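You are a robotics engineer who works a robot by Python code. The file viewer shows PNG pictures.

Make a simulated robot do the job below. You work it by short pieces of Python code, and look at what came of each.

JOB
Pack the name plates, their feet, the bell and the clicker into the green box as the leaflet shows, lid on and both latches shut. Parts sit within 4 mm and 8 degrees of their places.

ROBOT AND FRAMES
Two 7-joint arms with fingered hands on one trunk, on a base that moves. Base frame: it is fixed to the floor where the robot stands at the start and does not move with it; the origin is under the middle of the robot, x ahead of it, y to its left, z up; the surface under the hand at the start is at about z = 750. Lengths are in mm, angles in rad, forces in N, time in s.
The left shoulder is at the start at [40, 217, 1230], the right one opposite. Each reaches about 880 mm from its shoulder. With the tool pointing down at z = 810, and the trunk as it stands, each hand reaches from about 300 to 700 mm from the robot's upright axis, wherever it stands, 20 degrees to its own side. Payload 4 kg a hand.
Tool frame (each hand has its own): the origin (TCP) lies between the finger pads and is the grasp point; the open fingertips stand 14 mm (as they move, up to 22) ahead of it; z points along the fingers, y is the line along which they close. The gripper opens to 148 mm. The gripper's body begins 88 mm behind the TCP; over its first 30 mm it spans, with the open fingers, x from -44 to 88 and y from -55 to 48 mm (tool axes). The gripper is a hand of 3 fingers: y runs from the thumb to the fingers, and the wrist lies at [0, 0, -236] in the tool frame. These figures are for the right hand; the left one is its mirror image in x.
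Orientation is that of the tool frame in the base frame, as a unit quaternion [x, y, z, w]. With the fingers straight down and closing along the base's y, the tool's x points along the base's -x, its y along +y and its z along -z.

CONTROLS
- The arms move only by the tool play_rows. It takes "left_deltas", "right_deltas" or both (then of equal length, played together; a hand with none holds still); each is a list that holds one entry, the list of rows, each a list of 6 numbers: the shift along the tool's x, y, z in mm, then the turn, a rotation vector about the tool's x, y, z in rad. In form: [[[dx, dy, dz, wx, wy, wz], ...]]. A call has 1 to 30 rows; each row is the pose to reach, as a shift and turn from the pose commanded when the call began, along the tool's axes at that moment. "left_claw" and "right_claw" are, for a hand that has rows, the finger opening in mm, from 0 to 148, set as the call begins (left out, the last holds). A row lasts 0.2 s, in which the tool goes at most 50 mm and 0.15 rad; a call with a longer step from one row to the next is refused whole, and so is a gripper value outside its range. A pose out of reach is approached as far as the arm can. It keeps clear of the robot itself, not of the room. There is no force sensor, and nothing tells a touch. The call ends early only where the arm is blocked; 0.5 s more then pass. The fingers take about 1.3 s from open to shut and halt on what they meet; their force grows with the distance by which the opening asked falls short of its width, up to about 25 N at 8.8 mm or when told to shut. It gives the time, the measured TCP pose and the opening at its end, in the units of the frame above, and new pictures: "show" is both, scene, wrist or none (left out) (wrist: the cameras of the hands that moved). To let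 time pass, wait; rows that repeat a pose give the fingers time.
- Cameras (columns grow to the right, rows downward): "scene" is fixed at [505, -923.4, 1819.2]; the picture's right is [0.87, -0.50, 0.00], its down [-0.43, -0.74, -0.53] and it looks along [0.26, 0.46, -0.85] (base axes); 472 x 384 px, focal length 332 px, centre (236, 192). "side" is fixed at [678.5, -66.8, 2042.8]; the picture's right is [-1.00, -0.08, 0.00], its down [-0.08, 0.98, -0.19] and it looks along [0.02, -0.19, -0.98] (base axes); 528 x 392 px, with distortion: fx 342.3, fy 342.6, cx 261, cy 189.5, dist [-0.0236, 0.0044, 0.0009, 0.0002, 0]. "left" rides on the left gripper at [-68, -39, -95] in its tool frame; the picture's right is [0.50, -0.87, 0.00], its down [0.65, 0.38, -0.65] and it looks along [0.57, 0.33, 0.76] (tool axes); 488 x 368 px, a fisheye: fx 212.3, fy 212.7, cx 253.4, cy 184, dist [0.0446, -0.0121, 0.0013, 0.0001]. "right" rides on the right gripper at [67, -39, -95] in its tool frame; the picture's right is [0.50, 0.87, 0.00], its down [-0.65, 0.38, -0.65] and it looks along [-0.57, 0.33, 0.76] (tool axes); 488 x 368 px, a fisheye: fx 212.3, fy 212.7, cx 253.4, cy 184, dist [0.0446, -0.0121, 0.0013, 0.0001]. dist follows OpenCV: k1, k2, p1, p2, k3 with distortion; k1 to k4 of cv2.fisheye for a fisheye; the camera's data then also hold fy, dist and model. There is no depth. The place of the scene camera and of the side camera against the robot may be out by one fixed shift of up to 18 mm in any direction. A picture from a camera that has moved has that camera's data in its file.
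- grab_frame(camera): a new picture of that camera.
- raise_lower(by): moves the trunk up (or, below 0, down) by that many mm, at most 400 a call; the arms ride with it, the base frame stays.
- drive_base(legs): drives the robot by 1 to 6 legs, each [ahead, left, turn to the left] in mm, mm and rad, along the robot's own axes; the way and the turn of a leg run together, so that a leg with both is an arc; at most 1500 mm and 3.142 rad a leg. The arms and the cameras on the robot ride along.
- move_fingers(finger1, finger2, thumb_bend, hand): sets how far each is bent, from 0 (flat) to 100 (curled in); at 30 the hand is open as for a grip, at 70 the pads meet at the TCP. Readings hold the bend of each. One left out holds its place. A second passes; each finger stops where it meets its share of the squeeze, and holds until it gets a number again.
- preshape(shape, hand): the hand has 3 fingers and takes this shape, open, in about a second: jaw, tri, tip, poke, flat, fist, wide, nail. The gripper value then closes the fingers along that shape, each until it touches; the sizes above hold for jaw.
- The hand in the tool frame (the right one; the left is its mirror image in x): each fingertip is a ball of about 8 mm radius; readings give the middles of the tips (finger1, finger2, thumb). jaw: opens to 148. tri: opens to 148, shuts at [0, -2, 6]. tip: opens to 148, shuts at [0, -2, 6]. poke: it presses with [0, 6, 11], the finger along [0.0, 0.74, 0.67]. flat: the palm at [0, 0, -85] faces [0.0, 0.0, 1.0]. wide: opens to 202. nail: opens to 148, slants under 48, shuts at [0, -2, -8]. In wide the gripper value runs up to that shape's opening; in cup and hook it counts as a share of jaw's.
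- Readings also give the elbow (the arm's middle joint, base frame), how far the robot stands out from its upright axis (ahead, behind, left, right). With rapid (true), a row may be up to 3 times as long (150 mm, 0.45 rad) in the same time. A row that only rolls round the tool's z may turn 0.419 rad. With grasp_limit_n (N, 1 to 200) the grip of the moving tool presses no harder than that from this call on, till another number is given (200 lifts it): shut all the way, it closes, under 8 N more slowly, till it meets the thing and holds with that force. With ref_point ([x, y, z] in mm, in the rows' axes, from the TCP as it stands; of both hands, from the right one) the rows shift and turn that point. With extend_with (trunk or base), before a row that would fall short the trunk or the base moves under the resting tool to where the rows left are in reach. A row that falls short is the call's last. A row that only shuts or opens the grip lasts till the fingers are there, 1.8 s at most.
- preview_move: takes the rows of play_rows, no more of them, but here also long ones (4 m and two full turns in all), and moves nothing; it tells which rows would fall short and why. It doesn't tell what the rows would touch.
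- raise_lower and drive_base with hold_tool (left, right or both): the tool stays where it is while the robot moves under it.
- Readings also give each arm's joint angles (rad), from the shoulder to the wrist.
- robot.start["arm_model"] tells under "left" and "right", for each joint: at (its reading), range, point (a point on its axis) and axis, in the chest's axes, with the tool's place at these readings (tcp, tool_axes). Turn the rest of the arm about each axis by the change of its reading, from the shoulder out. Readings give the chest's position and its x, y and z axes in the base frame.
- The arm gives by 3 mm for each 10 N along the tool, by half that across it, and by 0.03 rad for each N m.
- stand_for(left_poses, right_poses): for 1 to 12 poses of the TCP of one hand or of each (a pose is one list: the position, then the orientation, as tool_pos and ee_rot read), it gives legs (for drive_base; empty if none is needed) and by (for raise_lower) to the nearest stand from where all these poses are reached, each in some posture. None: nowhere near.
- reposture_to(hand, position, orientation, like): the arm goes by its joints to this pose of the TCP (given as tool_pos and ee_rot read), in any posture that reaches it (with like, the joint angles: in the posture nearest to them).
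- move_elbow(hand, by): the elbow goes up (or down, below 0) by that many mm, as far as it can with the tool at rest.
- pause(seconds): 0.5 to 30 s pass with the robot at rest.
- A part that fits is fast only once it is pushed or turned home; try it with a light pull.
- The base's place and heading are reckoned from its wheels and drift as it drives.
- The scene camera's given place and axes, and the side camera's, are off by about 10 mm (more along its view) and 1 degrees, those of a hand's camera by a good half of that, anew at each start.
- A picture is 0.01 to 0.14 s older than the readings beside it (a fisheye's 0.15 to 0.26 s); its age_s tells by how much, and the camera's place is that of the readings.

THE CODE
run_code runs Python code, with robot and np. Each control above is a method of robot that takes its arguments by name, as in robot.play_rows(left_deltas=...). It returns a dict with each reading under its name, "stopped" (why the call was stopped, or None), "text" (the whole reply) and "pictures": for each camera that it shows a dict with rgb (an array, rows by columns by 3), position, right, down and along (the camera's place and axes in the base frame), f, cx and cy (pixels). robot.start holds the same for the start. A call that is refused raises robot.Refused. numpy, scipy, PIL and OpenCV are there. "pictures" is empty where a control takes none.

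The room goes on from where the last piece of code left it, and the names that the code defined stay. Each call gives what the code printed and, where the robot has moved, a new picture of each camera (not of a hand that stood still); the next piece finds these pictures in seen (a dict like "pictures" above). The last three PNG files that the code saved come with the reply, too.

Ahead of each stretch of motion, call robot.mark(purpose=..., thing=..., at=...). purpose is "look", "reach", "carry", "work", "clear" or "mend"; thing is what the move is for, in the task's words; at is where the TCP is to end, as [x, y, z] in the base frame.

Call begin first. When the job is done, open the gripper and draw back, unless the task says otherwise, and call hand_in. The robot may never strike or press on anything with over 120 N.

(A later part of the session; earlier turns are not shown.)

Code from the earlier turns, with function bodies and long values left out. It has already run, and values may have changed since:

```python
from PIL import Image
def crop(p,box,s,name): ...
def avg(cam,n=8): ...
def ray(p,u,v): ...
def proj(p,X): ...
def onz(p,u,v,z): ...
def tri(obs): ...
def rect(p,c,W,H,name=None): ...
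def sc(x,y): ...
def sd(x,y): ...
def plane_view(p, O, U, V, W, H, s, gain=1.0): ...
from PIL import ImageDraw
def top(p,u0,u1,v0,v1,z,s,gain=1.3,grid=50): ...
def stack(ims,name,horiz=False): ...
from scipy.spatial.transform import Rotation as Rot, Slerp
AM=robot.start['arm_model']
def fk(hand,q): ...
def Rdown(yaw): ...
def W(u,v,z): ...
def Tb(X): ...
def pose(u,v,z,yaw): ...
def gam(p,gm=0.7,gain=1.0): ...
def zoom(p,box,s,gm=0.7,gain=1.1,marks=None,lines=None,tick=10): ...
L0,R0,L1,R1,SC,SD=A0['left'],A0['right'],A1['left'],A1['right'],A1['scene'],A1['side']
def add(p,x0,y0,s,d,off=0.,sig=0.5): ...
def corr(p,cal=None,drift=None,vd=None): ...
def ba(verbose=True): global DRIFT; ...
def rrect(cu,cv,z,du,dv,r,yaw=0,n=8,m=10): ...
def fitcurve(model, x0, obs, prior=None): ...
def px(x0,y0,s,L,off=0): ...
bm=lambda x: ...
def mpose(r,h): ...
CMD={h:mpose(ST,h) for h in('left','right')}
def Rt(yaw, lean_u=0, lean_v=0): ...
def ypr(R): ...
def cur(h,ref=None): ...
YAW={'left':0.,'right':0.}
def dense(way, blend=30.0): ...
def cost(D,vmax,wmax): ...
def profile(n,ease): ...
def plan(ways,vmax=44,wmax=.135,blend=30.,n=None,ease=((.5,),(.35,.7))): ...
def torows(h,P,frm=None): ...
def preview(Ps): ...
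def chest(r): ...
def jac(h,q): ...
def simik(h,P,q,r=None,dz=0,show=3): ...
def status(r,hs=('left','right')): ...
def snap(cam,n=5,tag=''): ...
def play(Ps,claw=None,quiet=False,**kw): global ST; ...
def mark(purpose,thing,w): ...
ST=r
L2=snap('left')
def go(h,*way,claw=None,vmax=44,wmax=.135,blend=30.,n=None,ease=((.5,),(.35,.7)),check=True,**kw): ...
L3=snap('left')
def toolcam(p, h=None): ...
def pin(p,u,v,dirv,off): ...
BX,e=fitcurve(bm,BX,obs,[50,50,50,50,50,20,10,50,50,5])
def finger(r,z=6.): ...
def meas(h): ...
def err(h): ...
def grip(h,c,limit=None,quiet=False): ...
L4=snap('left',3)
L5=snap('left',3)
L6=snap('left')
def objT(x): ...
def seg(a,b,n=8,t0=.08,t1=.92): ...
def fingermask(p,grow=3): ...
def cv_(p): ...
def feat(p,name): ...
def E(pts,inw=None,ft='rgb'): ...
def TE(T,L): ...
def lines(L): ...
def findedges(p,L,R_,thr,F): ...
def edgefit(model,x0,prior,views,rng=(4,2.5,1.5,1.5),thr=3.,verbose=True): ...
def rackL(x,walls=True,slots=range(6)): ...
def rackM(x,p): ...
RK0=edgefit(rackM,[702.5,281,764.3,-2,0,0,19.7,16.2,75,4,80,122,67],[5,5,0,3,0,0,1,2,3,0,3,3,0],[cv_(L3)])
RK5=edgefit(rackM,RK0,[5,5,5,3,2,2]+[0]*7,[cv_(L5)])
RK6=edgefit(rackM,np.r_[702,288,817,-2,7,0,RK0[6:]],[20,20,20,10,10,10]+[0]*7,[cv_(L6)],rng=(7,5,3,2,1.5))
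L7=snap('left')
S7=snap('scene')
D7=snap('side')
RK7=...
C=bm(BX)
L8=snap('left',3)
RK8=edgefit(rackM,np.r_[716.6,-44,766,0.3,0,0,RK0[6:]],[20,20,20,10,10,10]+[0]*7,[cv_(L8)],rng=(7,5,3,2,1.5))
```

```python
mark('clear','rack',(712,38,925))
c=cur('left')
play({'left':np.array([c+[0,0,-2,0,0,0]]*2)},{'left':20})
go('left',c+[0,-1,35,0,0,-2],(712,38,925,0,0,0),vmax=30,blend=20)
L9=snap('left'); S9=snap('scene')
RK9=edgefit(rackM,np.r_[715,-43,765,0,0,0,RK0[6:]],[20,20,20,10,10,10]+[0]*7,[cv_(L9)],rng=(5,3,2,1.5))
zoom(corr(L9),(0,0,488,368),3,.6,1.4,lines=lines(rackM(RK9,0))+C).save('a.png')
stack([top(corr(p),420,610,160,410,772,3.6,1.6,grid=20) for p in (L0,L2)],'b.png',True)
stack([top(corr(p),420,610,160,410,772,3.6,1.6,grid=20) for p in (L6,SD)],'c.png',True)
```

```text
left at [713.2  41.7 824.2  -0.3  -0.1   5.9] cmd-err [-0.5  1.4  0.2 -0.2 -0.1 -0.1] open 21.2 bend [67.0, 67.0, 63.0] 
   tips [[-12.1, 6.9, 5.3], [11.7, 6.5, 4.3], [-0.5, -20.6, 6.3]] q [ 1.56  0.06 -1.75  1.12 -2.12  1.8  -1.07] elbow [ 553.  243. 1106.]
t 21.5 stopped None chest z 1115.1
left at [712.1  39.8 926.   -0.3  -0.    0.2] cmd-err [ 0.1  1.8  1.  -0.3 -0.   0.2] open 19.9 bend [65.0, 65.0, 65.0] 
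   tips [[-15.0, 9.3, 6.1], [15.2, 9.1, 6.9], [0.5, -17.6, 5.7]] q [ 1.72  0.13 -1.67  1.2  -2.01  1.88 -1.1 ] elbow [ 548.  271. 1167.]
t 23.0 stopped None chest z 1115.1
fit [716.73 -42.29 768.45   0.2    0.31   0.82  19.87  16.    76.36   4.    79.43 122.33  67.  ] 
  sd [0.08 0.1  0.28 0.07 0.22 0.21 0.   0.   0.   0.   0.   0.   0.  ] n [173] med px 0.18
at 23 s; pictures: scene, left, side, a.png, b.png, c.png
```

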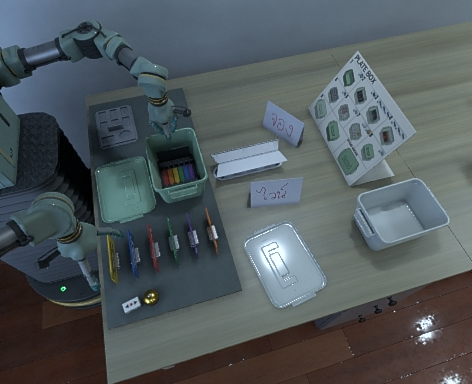

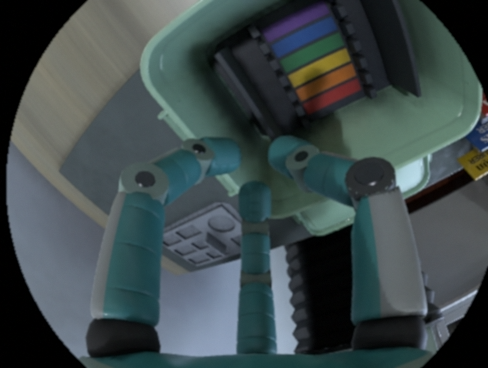

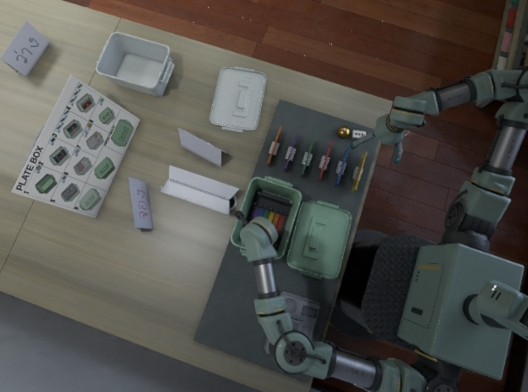

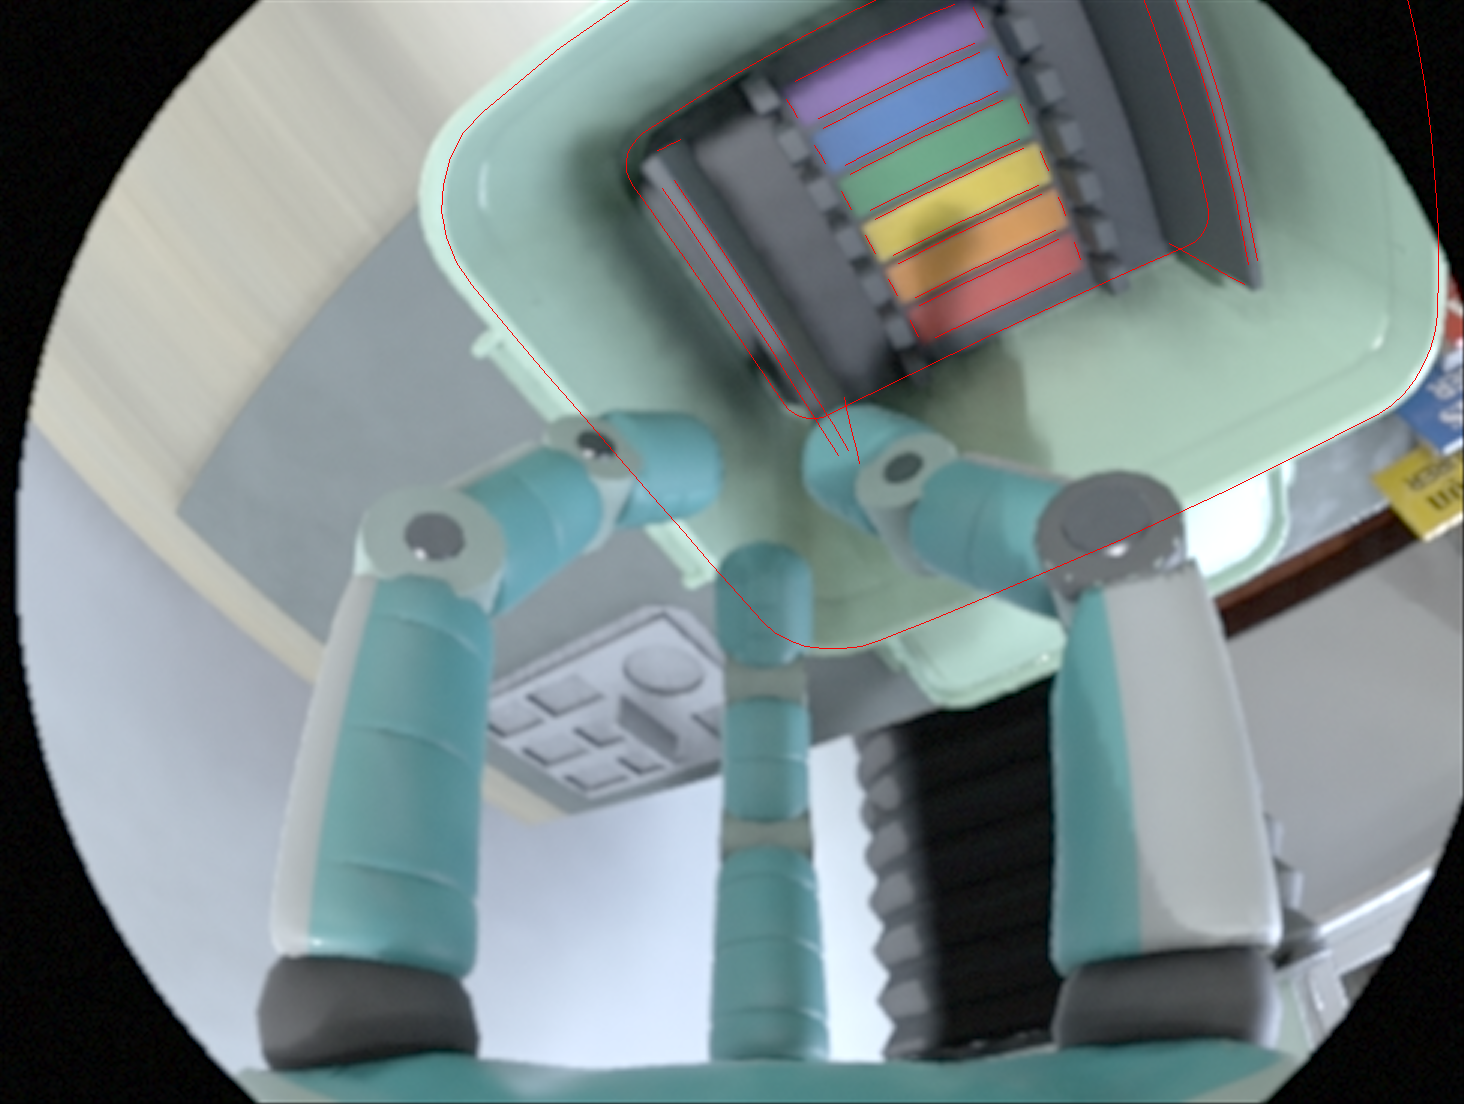

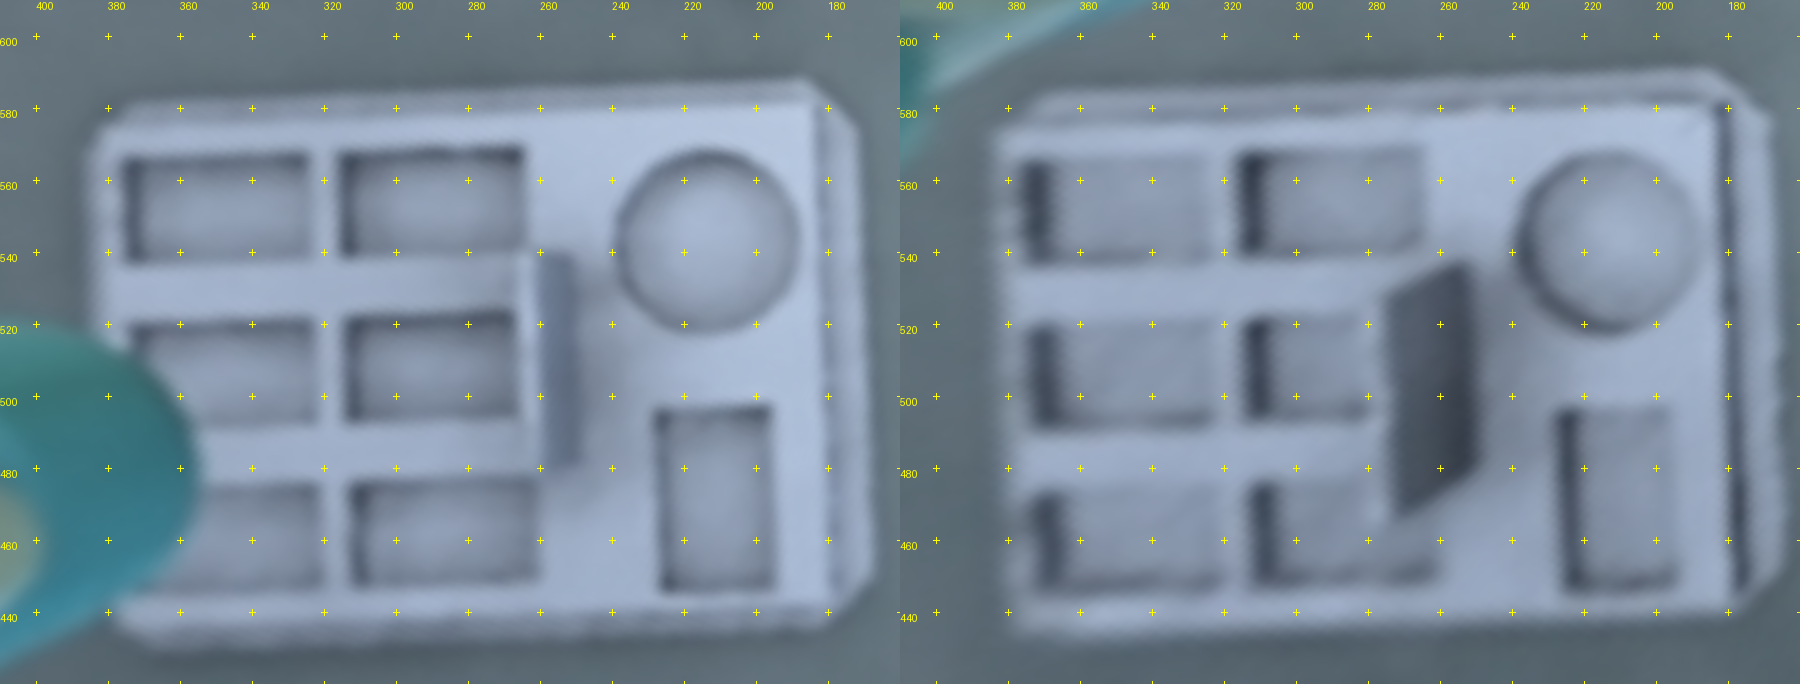

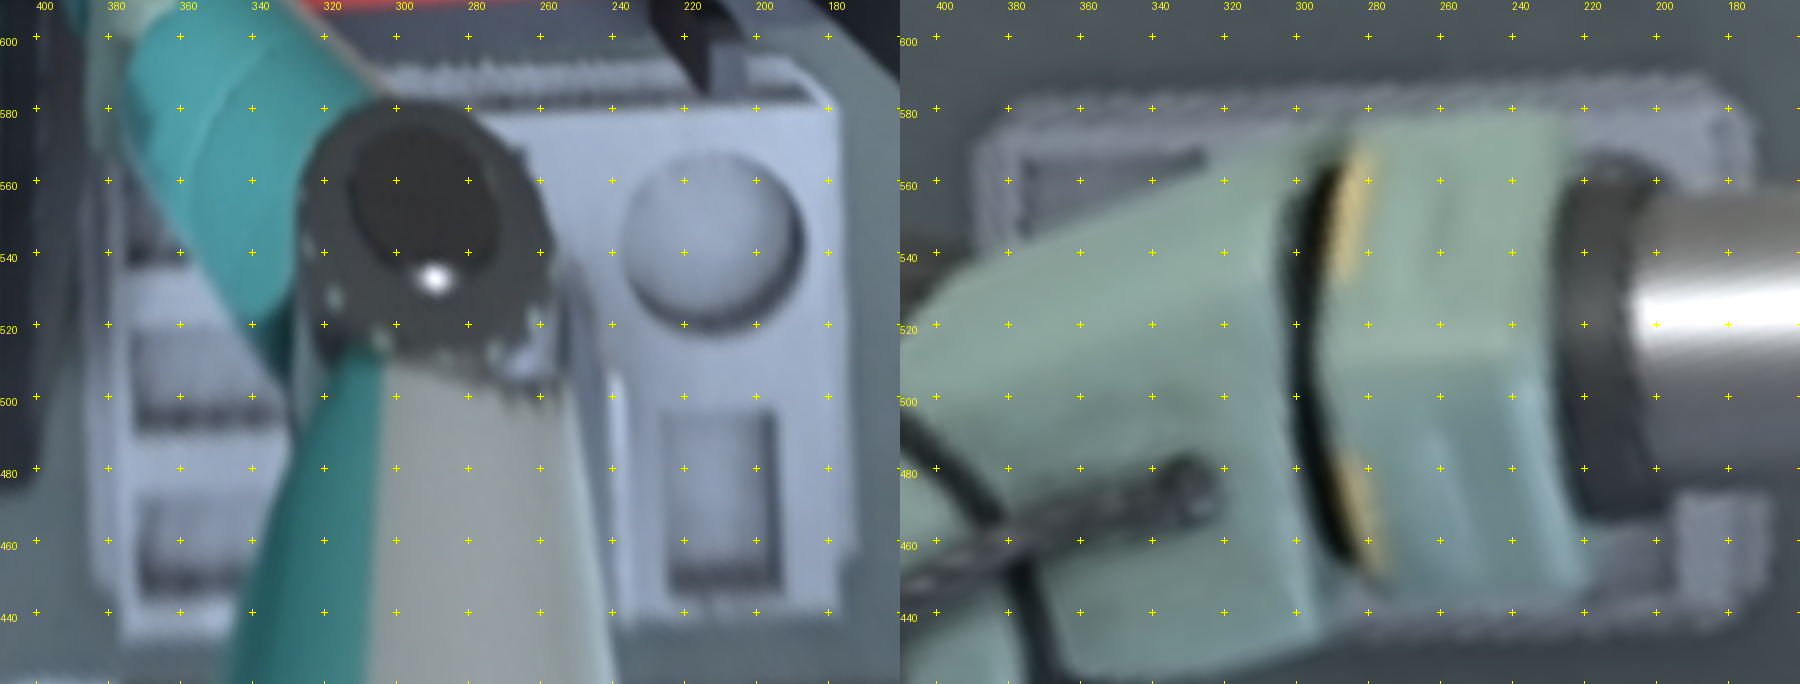

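```python
def face(p,x,vloc,u0,u1,z0,z1,s,gain=3):
    T=objT(x);O=T([u0,vloc,z1]);a=T([u0+1,vloc,z1])-O;b=T([u0,vloc,z1-1])-O
    im=Image.fromarray(gam(plane_view(p,O,a,b,u1-u0,z1-z0,s,1.),.7,gain).astype(np.uint8));d=ImageDraw.Draw(im)
    for uu in range(int(u0),int(u1),10):
        for zz in range(0,int(z1),10): 
            X,Y=(uu-u0)*s,(z1-zz)*s;d.line([X-3,Y,X+3,Y],fill=(255,255,0));d.line([X,Y-3,X,Y+3],fill=(255,255,0))
    return im
stack([face(corr(L8),RK8,-41,-80,80,-5,45,8),face(corr(L5),RK5,-41,-80,80,-5,45,8),face(corr(L6),RK6,-41,-80,80,-5,45,8)],'a.png')
for yw in(-90,90):
    print('yaw',yw)
    P=plan({'right':[(646,-313,900,yw),(646,-313,830,yw),(646,-313,960,yw),(726,-43,960,yw),(726,-43,840,yw),(726,-43,920,yw),(711,-313,920,yw),(711,-313,830,yw)]})['right']
    simik('right',P,ST['right_joint angles'],show=5)
    print(robot.preview_move(right_deltas=[torows('right',P[::2][:30])])['text'])
```

```text
yaw -90
0 [ 458. -378.  980.   -4.    0.    0.] [-0.04  2.05  0.03  2.2  -1.63  1.52  1.78] elbow [ 217. -502. 1284.] err 0.0
5 [ 540. -350.  945.  -42.    0.    0.] [-0.53  2.18  0.35  2.01 -1.56  1.34  2.53] elbow [ 314. -474. 1288.] err 0.0
10 [ 623. -321.  910.  -79.    0.    0.] [-0.75  2.57  0.17  1.74 -1.01  0.93  3.  ] elbow [ 412. -375. 1323.] err 3.4
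15 [ 648. -305.  953.  -90.    0.    0.] [-0.73  2.57  0.22  1.61 -0.94  1.1   3.  ] elbow [ 409. -373. 1327.] err 14.0
20 [ 709. -102.  960.  -90.    0.    0.] [-0.94  2.57  0.58  1.43 -0.95  1.19  3.  ] elbow [ 450. -365. 1282.] err 113.7
25 [726. -50. 912. -90.   0.   0.] [-0.96  2.57  0.39  1.51 -0.56  0.82  3.  ] elbow [ 453. -370. 1271.] err 169.6
30 [ 714. -261.  920.  -90.    0.    0.] [-1.02  2.57  0.56  1.32 -1.17  1.31  3.  ] elbow [ 463. -366. 1259.] err 28.0
34 [ 711. -313.  830.  -90.    0.    0.] [-1.15  2.57  0.4   1.29 -1.03  1.05  3.  ] elbow [ 477. -370. 1219.] err 21.1
right hand would fall short: row 6, 7, 8, 9, 10, 11, 12, 13, 14, 15, 16, 17, 18 (row 6: joint 2, 7 at its end (1 is at the shoulder); short by 4.0 mm and 0.035 rad; another posture of the arm reaches the last pose; with extend_with the robot looks for a place from which the rows are in reach)
right fingertips at the last pose, as now bent (base frame): [[670.0, -416.0, 824.0], [636.0, -554.0, 824.0], [534.0, -455.0, 824.0]]
yaw 90
0 [ 458. -378.  980.    3.    0.    0.] [-0.04  2.05  0.02  2.2  -1.62  1.52  1.65] elbow [ 217. -501. 1285.] err 0.0
5 [ 540. -350.  945.   41.    0.    0.] [-0.52  2.18  0.33  2.01 -1.55  1.33  1.09] elbow [ 314. -472. 1291.] err 0.0
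10 [ 621. -322.  910.   79.    0.    0.] [-0.85  2.35  0.52  1.75 -1.46  1.24  0.42] elbow [ 397. -430. 1272.] err 0.0
15 [ 648. -307.  951.   90.    0.    0.] [-0.85  2.4   0.61  1.63 -1.44  1.38  0.13] elbow [ 408. -414. 1282.] err 0.0
20 [ 708. -104.  960.   90.    0.    0.] [-1.15  2.57  1.19  1.45 -1.7   1.65  0.41] elbow [ 479. -356. 1236.] err 61.2
25 [726. -49. 911.  90.   0.   0.] [-1.15  2.57  1.12  1.44 -1.63  1.46  0.56] elbow [ 480. -357. 1234.] err 115.3
30 [ 714. -261.  920.   90.    0.    0.] [-1.13  2.52  0.86  1.37 -1.54  1.48  0.11] elbow [ 470. -374. 1231.] err 0.0
34 [ 711. -313.  830.   90.    0.    0.] [-1.15  2.57  0.5   1.32 -1.2   1.09  0.03] elbow [ 479. -367. 1220.] err 5.4
right hand would fall short: row 11, 12, 13, 14, 15 (row 11: joint 1, 2 at its end (1 is at the shoulder); short by 73.0 mm and 0.0 rad; another posture of the arm reaches the last pose; with extend_with the robot looks for a place from which the rows are in reach)
right fingertips at the last pose, as now bent (base frame): [[556.0, -534.0, 824.0], [591.0, -396.0, 824.0], [693.0, -495.0, 824.0]]
at 23 s; pictures: scene, side, a.png
```

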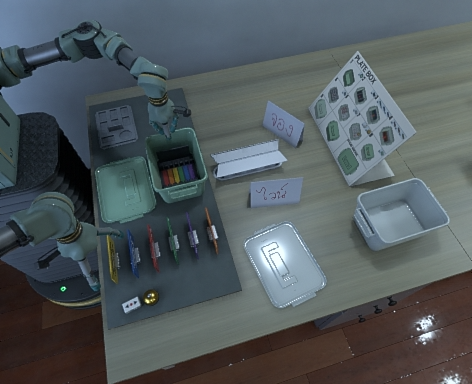

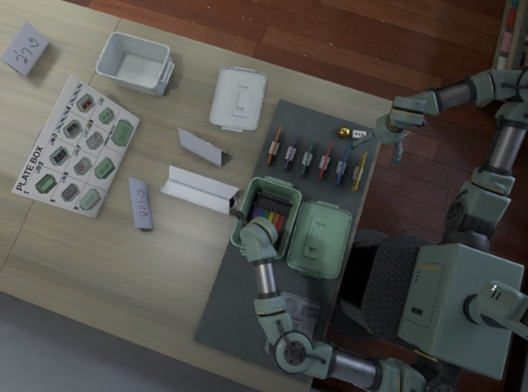

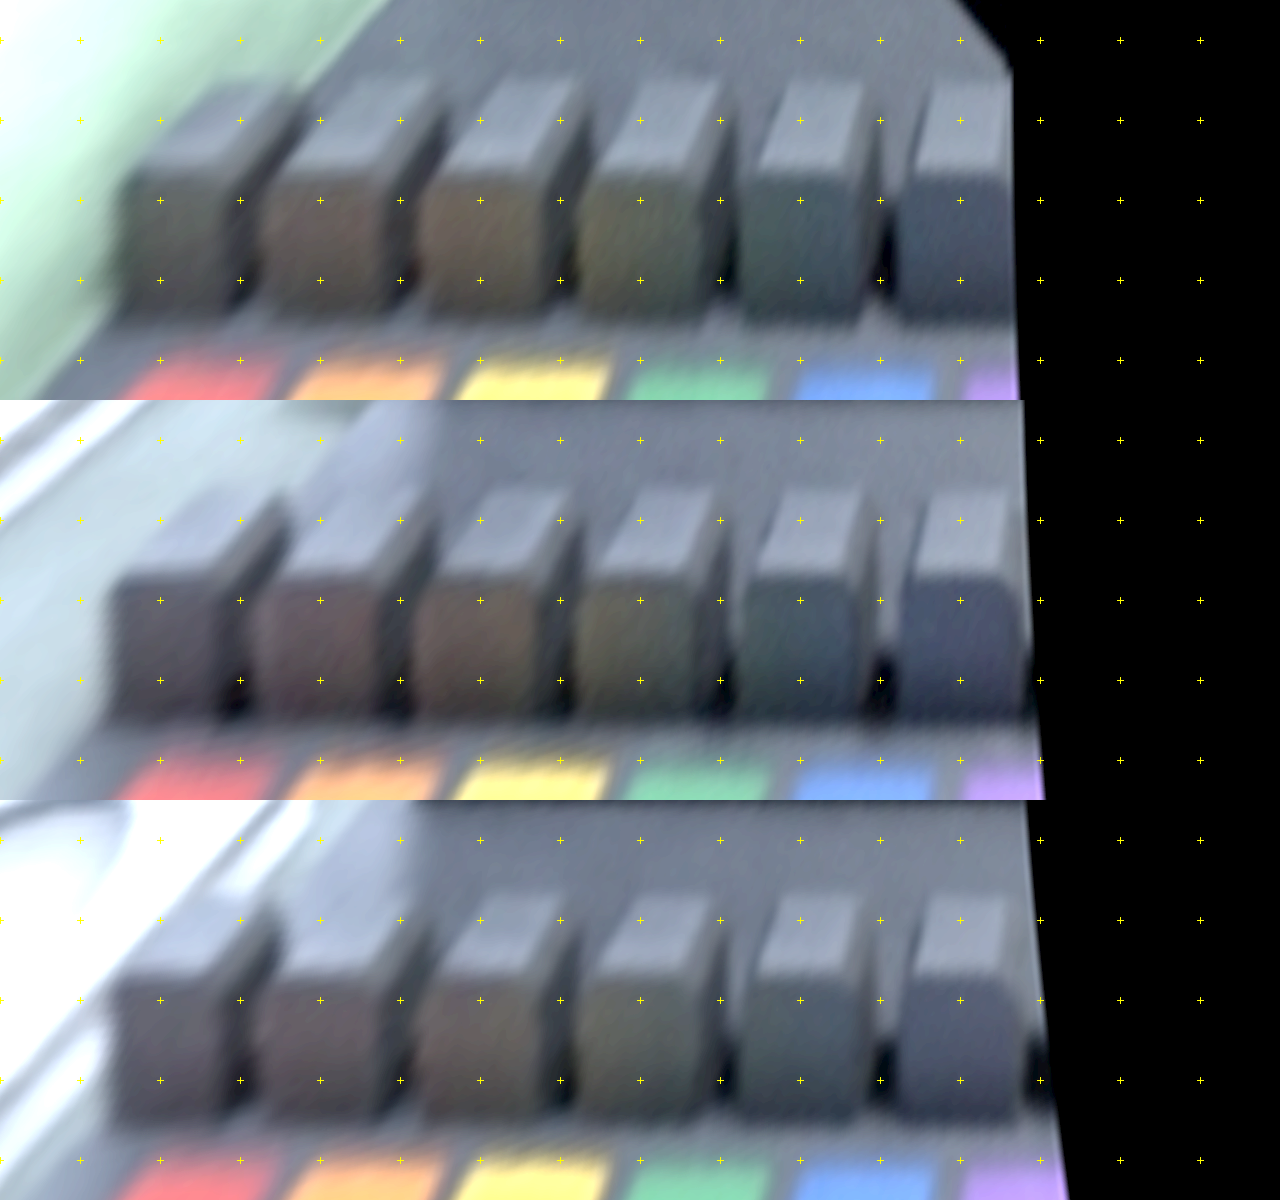

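```python
def rotm(a,t):
    K=np.array([[0,-a[2],a[1]],[a[2],0,-a[0]],[-a[1],a[0],0]]);return np.eye(3)+np.sin(t)*K+(1-np.cos(t))*K@K
AX={h:np.array(AM[h]['axis'])/np.linalg.norm(AM[h]['axis'],axis=1)[:,None] for h in('left','right')}
def jac(h,q):
    m=AM[h];R=np.eye(3);t=np.zeros(3);ps=[];ax=[]
    for i in range(7):
        p=np.array(m['point'][i]);ps.append(R@p+t);ax.append(R@AX[h][i]);Ri=rotm(AX[h][i],q[i]-m['at'][i]);t=R@(p-Ri@p)+t;R=R@Ri
    p=R@np.array(m['tcp'])+t;ax=np.array(ax)
    return p,R@np.array(m['tool_axes']).T,np.r_[np.cross(ax,p-np.array(ps)).T,ax.T*200]
def ik(h,w,q):
    c,Rc=chest(ST);q=np.array(q,float);lo,hi=np.array(AM[h]['range']).T;pt=Rc.T@(W(*w[:3])-c);Rg=Rc.T@Rt(*w[3:])
    for it in range(60):
        p,R,J=jac(h,q);e=np.r_[pt-p,Rot.from_matrix(Rg@R.T).as_rotvec()*200]
        if np.abs(e).max()<.05:return q
        dq=J.T@np.linalg.solve(J@J.T+np.eye(6)*25,e);q=np.clip(q+dq*min(1,.4/np.abs(dq).max()),lo,hi)
def elbow(h,q): c,Rc=chest(ST);return Tb(c+Rc@fk(h,q)[2][3])
rs=np.random.RandomState(0);lo,hi=np.array(AM['right']['range']).T
for w in [(646,-313,900,-90),(711,-313,830,-90),(766,-43,840,-90),(449,-320,830,-90)]:
    S=[q for q in (ik('right',w,lo+(hi-lo)*rs.rand(7)) for i in range(500)) if q is not None and q[1]<1.57]
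    S=sorted(S,key=lambda q:(np.sign(q[5]),elbow('right',q)[2]));print(w,len(S))
    for q in S[::max(1,len(S)//14)]: print('  ',q.round(2),elbow('right',q).round())
```

```text
(646, -313, 900, -90) 201
   [ 1.09  0.82 -0.72  1.66  2.55 -2.86  1.91] [ 425. -433. 1013.]
   [ 1.23 -0.31  0.98  1.66  0.05 -2.86  0.12] [ 524.  -93. 1013.]
   [ 1.27 -0.33  1.03  1.66 -0.14 -2.7  -0.05] [ 525.  -87. 1024.]
   [ 1.3  -0.35  1.09  1.66 -0.28 -2.58 -0.16] [ 526.  -81. 1035.]
   [ 1.36 -0.37  1.19  1.66 -0.48 -2.41 -0.31] [ 528.  -73. 1055.]
   [ 1.42 -0.39  1.27  1.66 -0.61 -2.29 -0.4 ] [ 529.  -68. 1071.]
   [ 1.8   0.96 -1.85  1.66  2.24 -1.77  1.22] [ 410. -461. 1161.]
   [ 2.2   0.76 -2.56  1.66  2.38 -1.25  0.89] [ 419. -419. 1259.]
   [ 1.23 -0.31  0.98  1.66  0.59  2.86  0.67] [ 524.  -93. 1013.]
   [ 1.23 -0.31  0.98  1.66  0.59  2.86  0.67] [ 524.  -93. 1013.]
   [ 1.24 -0.32  0.99  1.66  0.63  2.81  0.71] [ 524.  -91. 1017.]
   [ 1.17  0.87 -0.87  1.66 -2.86  2.58  2.73] [ 421. -444. 1035.]
   [ 1.36  0.94 -1.18  1.66 -2.49  2.25  3.  ] [ 415. -459. 1077.]
   [ 2.18  0.78 -2.51  1.66 -1.5   1.29 -2.94] [ 417. -424. 1251.]
   [ 2.21 -0.1   2.57  1.66  0.49  0.94  2.02] [ 491. -161. 1312.]
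(711, -313, 830, -90) 220
   [ 0.96  0.54 -0.44  1.32  2.07 -2.86  1.55] [ 458. -356.  954.]
   [ 1.05 -0.13  0.71  1.32  0.52 -2.86  0.54] [ 510. -154.  954.]
   [ 1.02  0.62 -0.63  1.32  1.99 -2.58  1.39] [ 455. -379.  975.]
   [ 1.07  0.68 -0.78  1.32  1.98 -2.42  1.32] [ 453. -392.  993.]
   [ 1.13  0.71 -0.91  1.32  1.99 -2.3   1.27] [ 452. -402. 1009.]
   [ 1.34 -0.3   1.31  1.32 -0.59 -2.09 -0.27] [ 532. -100. 1040.]
   [ 1.47 -0.32  1.55  1.32 -0.89 -1.86 -0.42] [ 537.  -94. 1079.]
   [ 1.64  0.79 -1.86  1.32  2.16 -1.6   0.98] [ 459. -418. 1125.]
   [ 1.84 -0.19  2.28  1.32 -1.72 -1.22 -0.57] [ 538. -135. 1194.]
   [ 1.95 -0.06  2.57  1.32 -2.11 -1.01 -0.47] [ 531. -175. 1229.]
   [ 1.05 -0.13  0.71  1.32  1.07  2.86  1.09] [ 510. -154.  954.]
   [ 1.06 -0.14  0.75  1.32  1.1   2.79  1.14] [ 512. -149.  958.]
   [ 1.12  0.71 -0.88  1.32 -2.86  2.32  2.71] [ 452. -400. 1006.]
   [ 1.36 -0.31  1.36  1.32  1.12  2.04  1.47] [ 533.  -98. 1048.]
   [ 1.9  -0.13  2.41  1.32  0.64  1.12  1.99] [ 535. -152. 1212.]
(766, -43, 840, -90) 133
   [ 1.09 -0.16 -0.21  0.95  1.36 -2.79  1.53] [ 515. -115.  976.]
   [ 1.1  -0.12 -0.31  0.95  1.45 -2.76  1.56] [ 518. -127.  978.]
   [ 1.12 -0.07 -0.44  0.95  1.55 -2.69  1.57] [ 522. -143.  983.]
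   [ 1.18  0.02 -0.68  0.95  1.68 -2.52  1.56] [ 529. -169.  998.]
   [ 1.32  0.13 -1.1   0.95  1.88 -2.19  1.48] [ 539. -202. 1037.]
   [ 1.45  0.17 -1.45  0.95  2.04 -1.93  1.39] [ 545. -214. 1077.]
   [ 1.57  0.17 -1.73  0.95  2.19 -1.73  1.3 ] [ 547. -213. 1109.]
   [ 1.74  0.1  -2.17  0.95  2.48 -1.44  1.11] [ 546. -194. 1159.]
   [ 1.08 -0.26  0.01  0.95  1.76  2.79  2.06] [508. -86. 976.]
   [ 1.08 -0.3   0.1   0.95  1.69  2.76  2.04] [506. -76. 978.]
   [ 1.19  0.03 -0.7   0.95  2.86  2.5   2.73] [ 530. -171.  999.]
   [ 1.5   0.17 -1.57  0.95 -2.2   1.84 -2.95] [ 546. -215. 1091.]
   [ 1.64  0.15 -1.92  0.95 -1.79  1.6  -2.87] [ 547. -208. 1132.]
   [ 1.78  0.07 -2.3   0.95 -1.32  1.36 -2.87] [ 544. -184. 1172.]
   [ 1.85 -0.02 -2.57  0.95 -0.98  1.23 -2.94] [ 540. -158. 1193.]
(449, -320, 830, -90) 196
   [ 0.3   1.03 -0.15  2.38  2.62 -2.86  2.16] [ 265. -490.  942.]
   [ 0.3   1.04 -0.16  2.38  2.58 -2.82  2.12] [ 264. -491.  944.]
   [ 1.07 -0.4   1.22  2.38 -0.23 -2.65 -0.76] [494. -66. 958.]
   [ 0.42  1.22 -0.41  2.38  2.21 -2.31  1.76] [ 261. -517. 1001.]
   [ 1.    1.38 -1.13  2.38  2.01 -1.89  1.58] [ 267. -532. 1074.]
   [ 1.75  1.38 -1.98  2.38  1.92 -1.66  1.5 ] [ 276. -532. 1121.]
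   [ 2.24  1.28 -2.57  2.38  1.84 -1.42  1.43] [ 289. -525. 1170.]
   [ 1.02 -0.37  1.15  2.38  0.52  2.86  0.  ] [487. -73. 942.]
   [ 0.33  1.1  -0.23  2.38 -2.86  2.6   2.96] [ 263. -501.  963.]
   [ 0.34  1.12 -0.25  2.38 -2.83  2.56  3.  ] [ 262. -504.  968.]
   [ 0.34  1.12 -0.25  2.38 -2.83  2.56  3.  ] [ 262. -504.  968.]
   [ 0.81  1.36 -0.92  2.38 -2.39  1.97 -2.83] [ 265. -531. 1060.]
   [ 1.62  1.39 -1.84  2.38 -2.24  1.7  -2.67] [ 274. -533. 1113.]
   [ 2.24  1.28 -2.57  2.38 -2.11  1.42 -2.53] [ 289. -524. 1170.]
at 23 s; pictures: none, as the robot has not moved
```

```python
P=plan({'left':[(640,170,935,1),(510,258,870,1.8)]},blend=80)['left']
simik('left',P,ST['left_joint angles'],show=4)
mark('reach','tray',(510,258,870))
go('left',(640,170,935,1),(510,258,870,1.8),claw=50,blend=80)
L10=snap('left')
qg=ik('right',(640,-313,960,-90),[1.85,0.93,-1.85,1.6,2.24,-1.8,1.22]);print(qg.round(2),elbow('right',qg))
q0=np.array(ST['right_joint angles']);c_,Rc=chest(ST)
for t in np.linspace(0,1,11):
    p,R,pts=fk('right',q0*(1-t)+qg*t);print(round(t,1),Tb(c_+Rc@p).round(),Tb(Rc@R[:,2]).round(2),Tb(c_+Rc@pts[3]).round(),Tb(c_+Rc@pts[5]).round())
zoom(L10,(0,0,488,368),3,.6,1.4).save('a.png')
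```

```text
0 [702.  56. 926.   0.   0.   0.] [ 1.71  0.18 -1.66  1.27 -2.02  1.88 -1.08] elbow [ 547.  289. 1164.] err 0.0
4 [607. 190. 917.   1.   0.   0.] [ 1.71  0.64 -1.65  1.91 -2.06  1.87 -0.88] elbow [ 496.  446. 1157.] err 0.0
8 [510. 258. 870.   2.   0.   0.] [ 1.62  0.92 -1.68  2.31 -2.16  1.82 -0.71] elbow [ 433.  526. 1125.] err 0.0
left at [509.6 258.7 872.4   1.6   0.1  -0.1] cmd-err [-0.4  0.7  2.4 -0.2  0.1 -0.1] open 50.7 bend [56.0, 56.0, 56.0] 
   tips [[-29.1, 17.0, 6.0], [29.1, 16.6, 6.3], [0.3, -32.7, 6.3]] q [ 1.62  0.93 -1.65  2.33 -2.17  1.84 -0.72] elbow [ 429.  529. 1124.]
t 25.3 stopped None chest z 1114.8
[ 1.94  0.95 -1.87  1.65  2.39 -1.9   1.26] [ 401.58956084 -458.95705549 1192.51187123]
0.0 [ 447. -379.  985.] [ 0.  0. -1.] [ 203. -501. 1284.] [ 446. -380. 1220.]
0.1 [ 484. -317.  999.] [ 0.2   0.44 -0.88] [ 179. -520. 1245.] [ 437. -420. 1206.]
0.2 [ 543. -285. 1052.] [ 0.45  0.7  -0.56] [ 170. -533. 1203.] [ 436. -449. 1183.]
0.3 [ 609. -301. 1110.] [ 0.69  0.7  -0.2 ] [ 177. -540. 1162.] [ 446. -465. 1157.]
0.4 [ 671. -349. 1136.] [0.87 0.5  0.01] [ 198. -543. 1127.] [ 467. -467. 1133.]
0.5 [ 723. -395. 1115.] [ 0.96  0.26 -0.01] [ 229. -540. 1103.] [ 496. -457. 1116.]
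0.6 [ 759. -411. 1058.] [ 0.97  0.11 -0.22] [ 268. -532. 1092.] [ 530. -436. 1109.]
0.7 [ 766. -392.  993.] [ 0.85  0.07 -0.52] [ 309. -519. 1097.] [ 565. -408. 1115.]
0.8 [ 742. -356.  948.] [ 0.62  0.08 -0.78] [ 348. -503. 1116.] [ 596. -376. 1132.]
0.9 [ 695. -326.  936.] [ 0.31  0.07 -0.95] [ 380. -482. 1149.] [ 622. -343. 1159.]
1.0 [ 640. -313.  960.] [-0. -0. -1.] [ 402. -459. 1193.] [ 640. -313. 1196.]
at 25 s; pictures: scene, left, side, a.png
```

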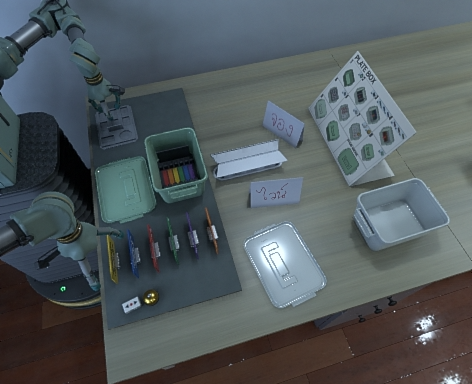

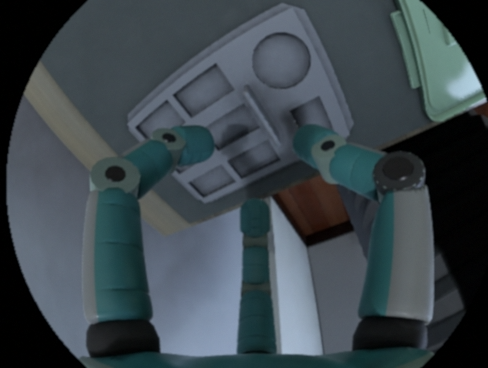

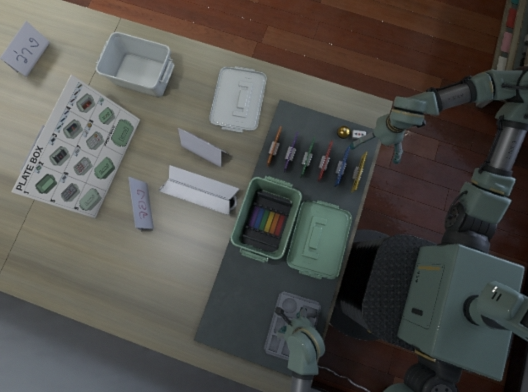

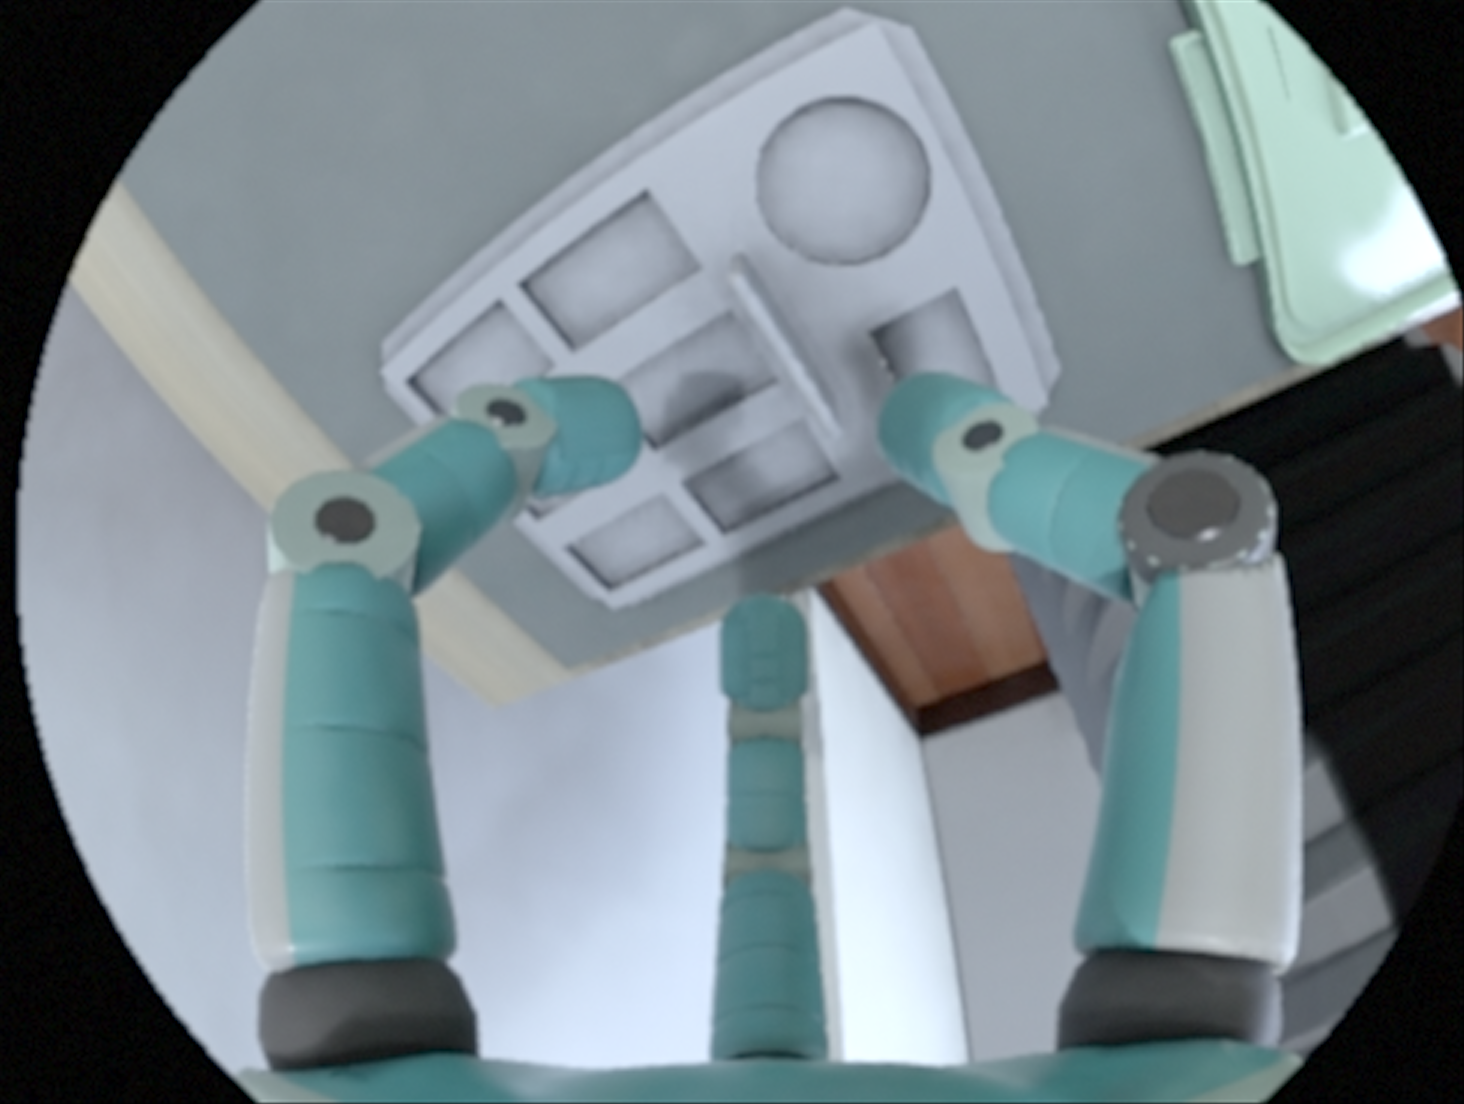

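```python
w=(646,-313,945,-90)
qg=ik('right',w,[1.8,0.96,-1.8,1.66,2.24,-1.85,1.25]);print(qg.round(2))
mark('reach','green name plate',(650,-313.5,829))
r=robot.reposture_to(hand='right',position=[float(x) for x in W(*w[:3])],orientation=[float(x) for x in Rot.from_matrix(Rt(-90)).as_quat()],like=[float(x) for x in qg]);ST=r
CMD['right']=(W(*w[:3]),Rt(-90));YAW['right']=-90
status(r)
R11=snap('right')
zoom(R11,(0,0,488,368),3,.7,1.2).save('a.png')
```

```text
[ 1.86  0.95 -1.8   1.63  2.35 -1.9   1.27]
left at [509.2 259.7 871.6   1.7   0.1   0. ] cmd-err [-0.8  1.7  1.6 -0.1  0.1  0. ] open 50.7 bend [56.0, 56.0, 56.0] 
   tips [[-29.1, 17.0, 6.0], [29.1, 16.6, 6.3], [0.3, -32.7, 6.3]] q [ 1.57  0.93 -1.62  2.33 -2.21  1.86 -0.73] elbow [ 428.  527. 1122.]
right at [ 645.7 -312.7  943.6  -90.4    0.2    0.1] cmd-err [-0.3  0.3 -1.4 -0.4  0.2  0.1] open 148.0 bend [30.0, 30.0, 30.0] 
   tips [[70.9, 41.4, 6.1], [-71.0, 40.7, 5.6], [-0.5, -81.8, 6.4]] q [ 1.83  0.96 -1.77  1.66  2.33 -1.9   1.3 ] elbow [ 406. -466. 1180.]
t 32.3 stopped None chest z 1124.6
at 32 s; pictures: scene, right, side, a.png
```

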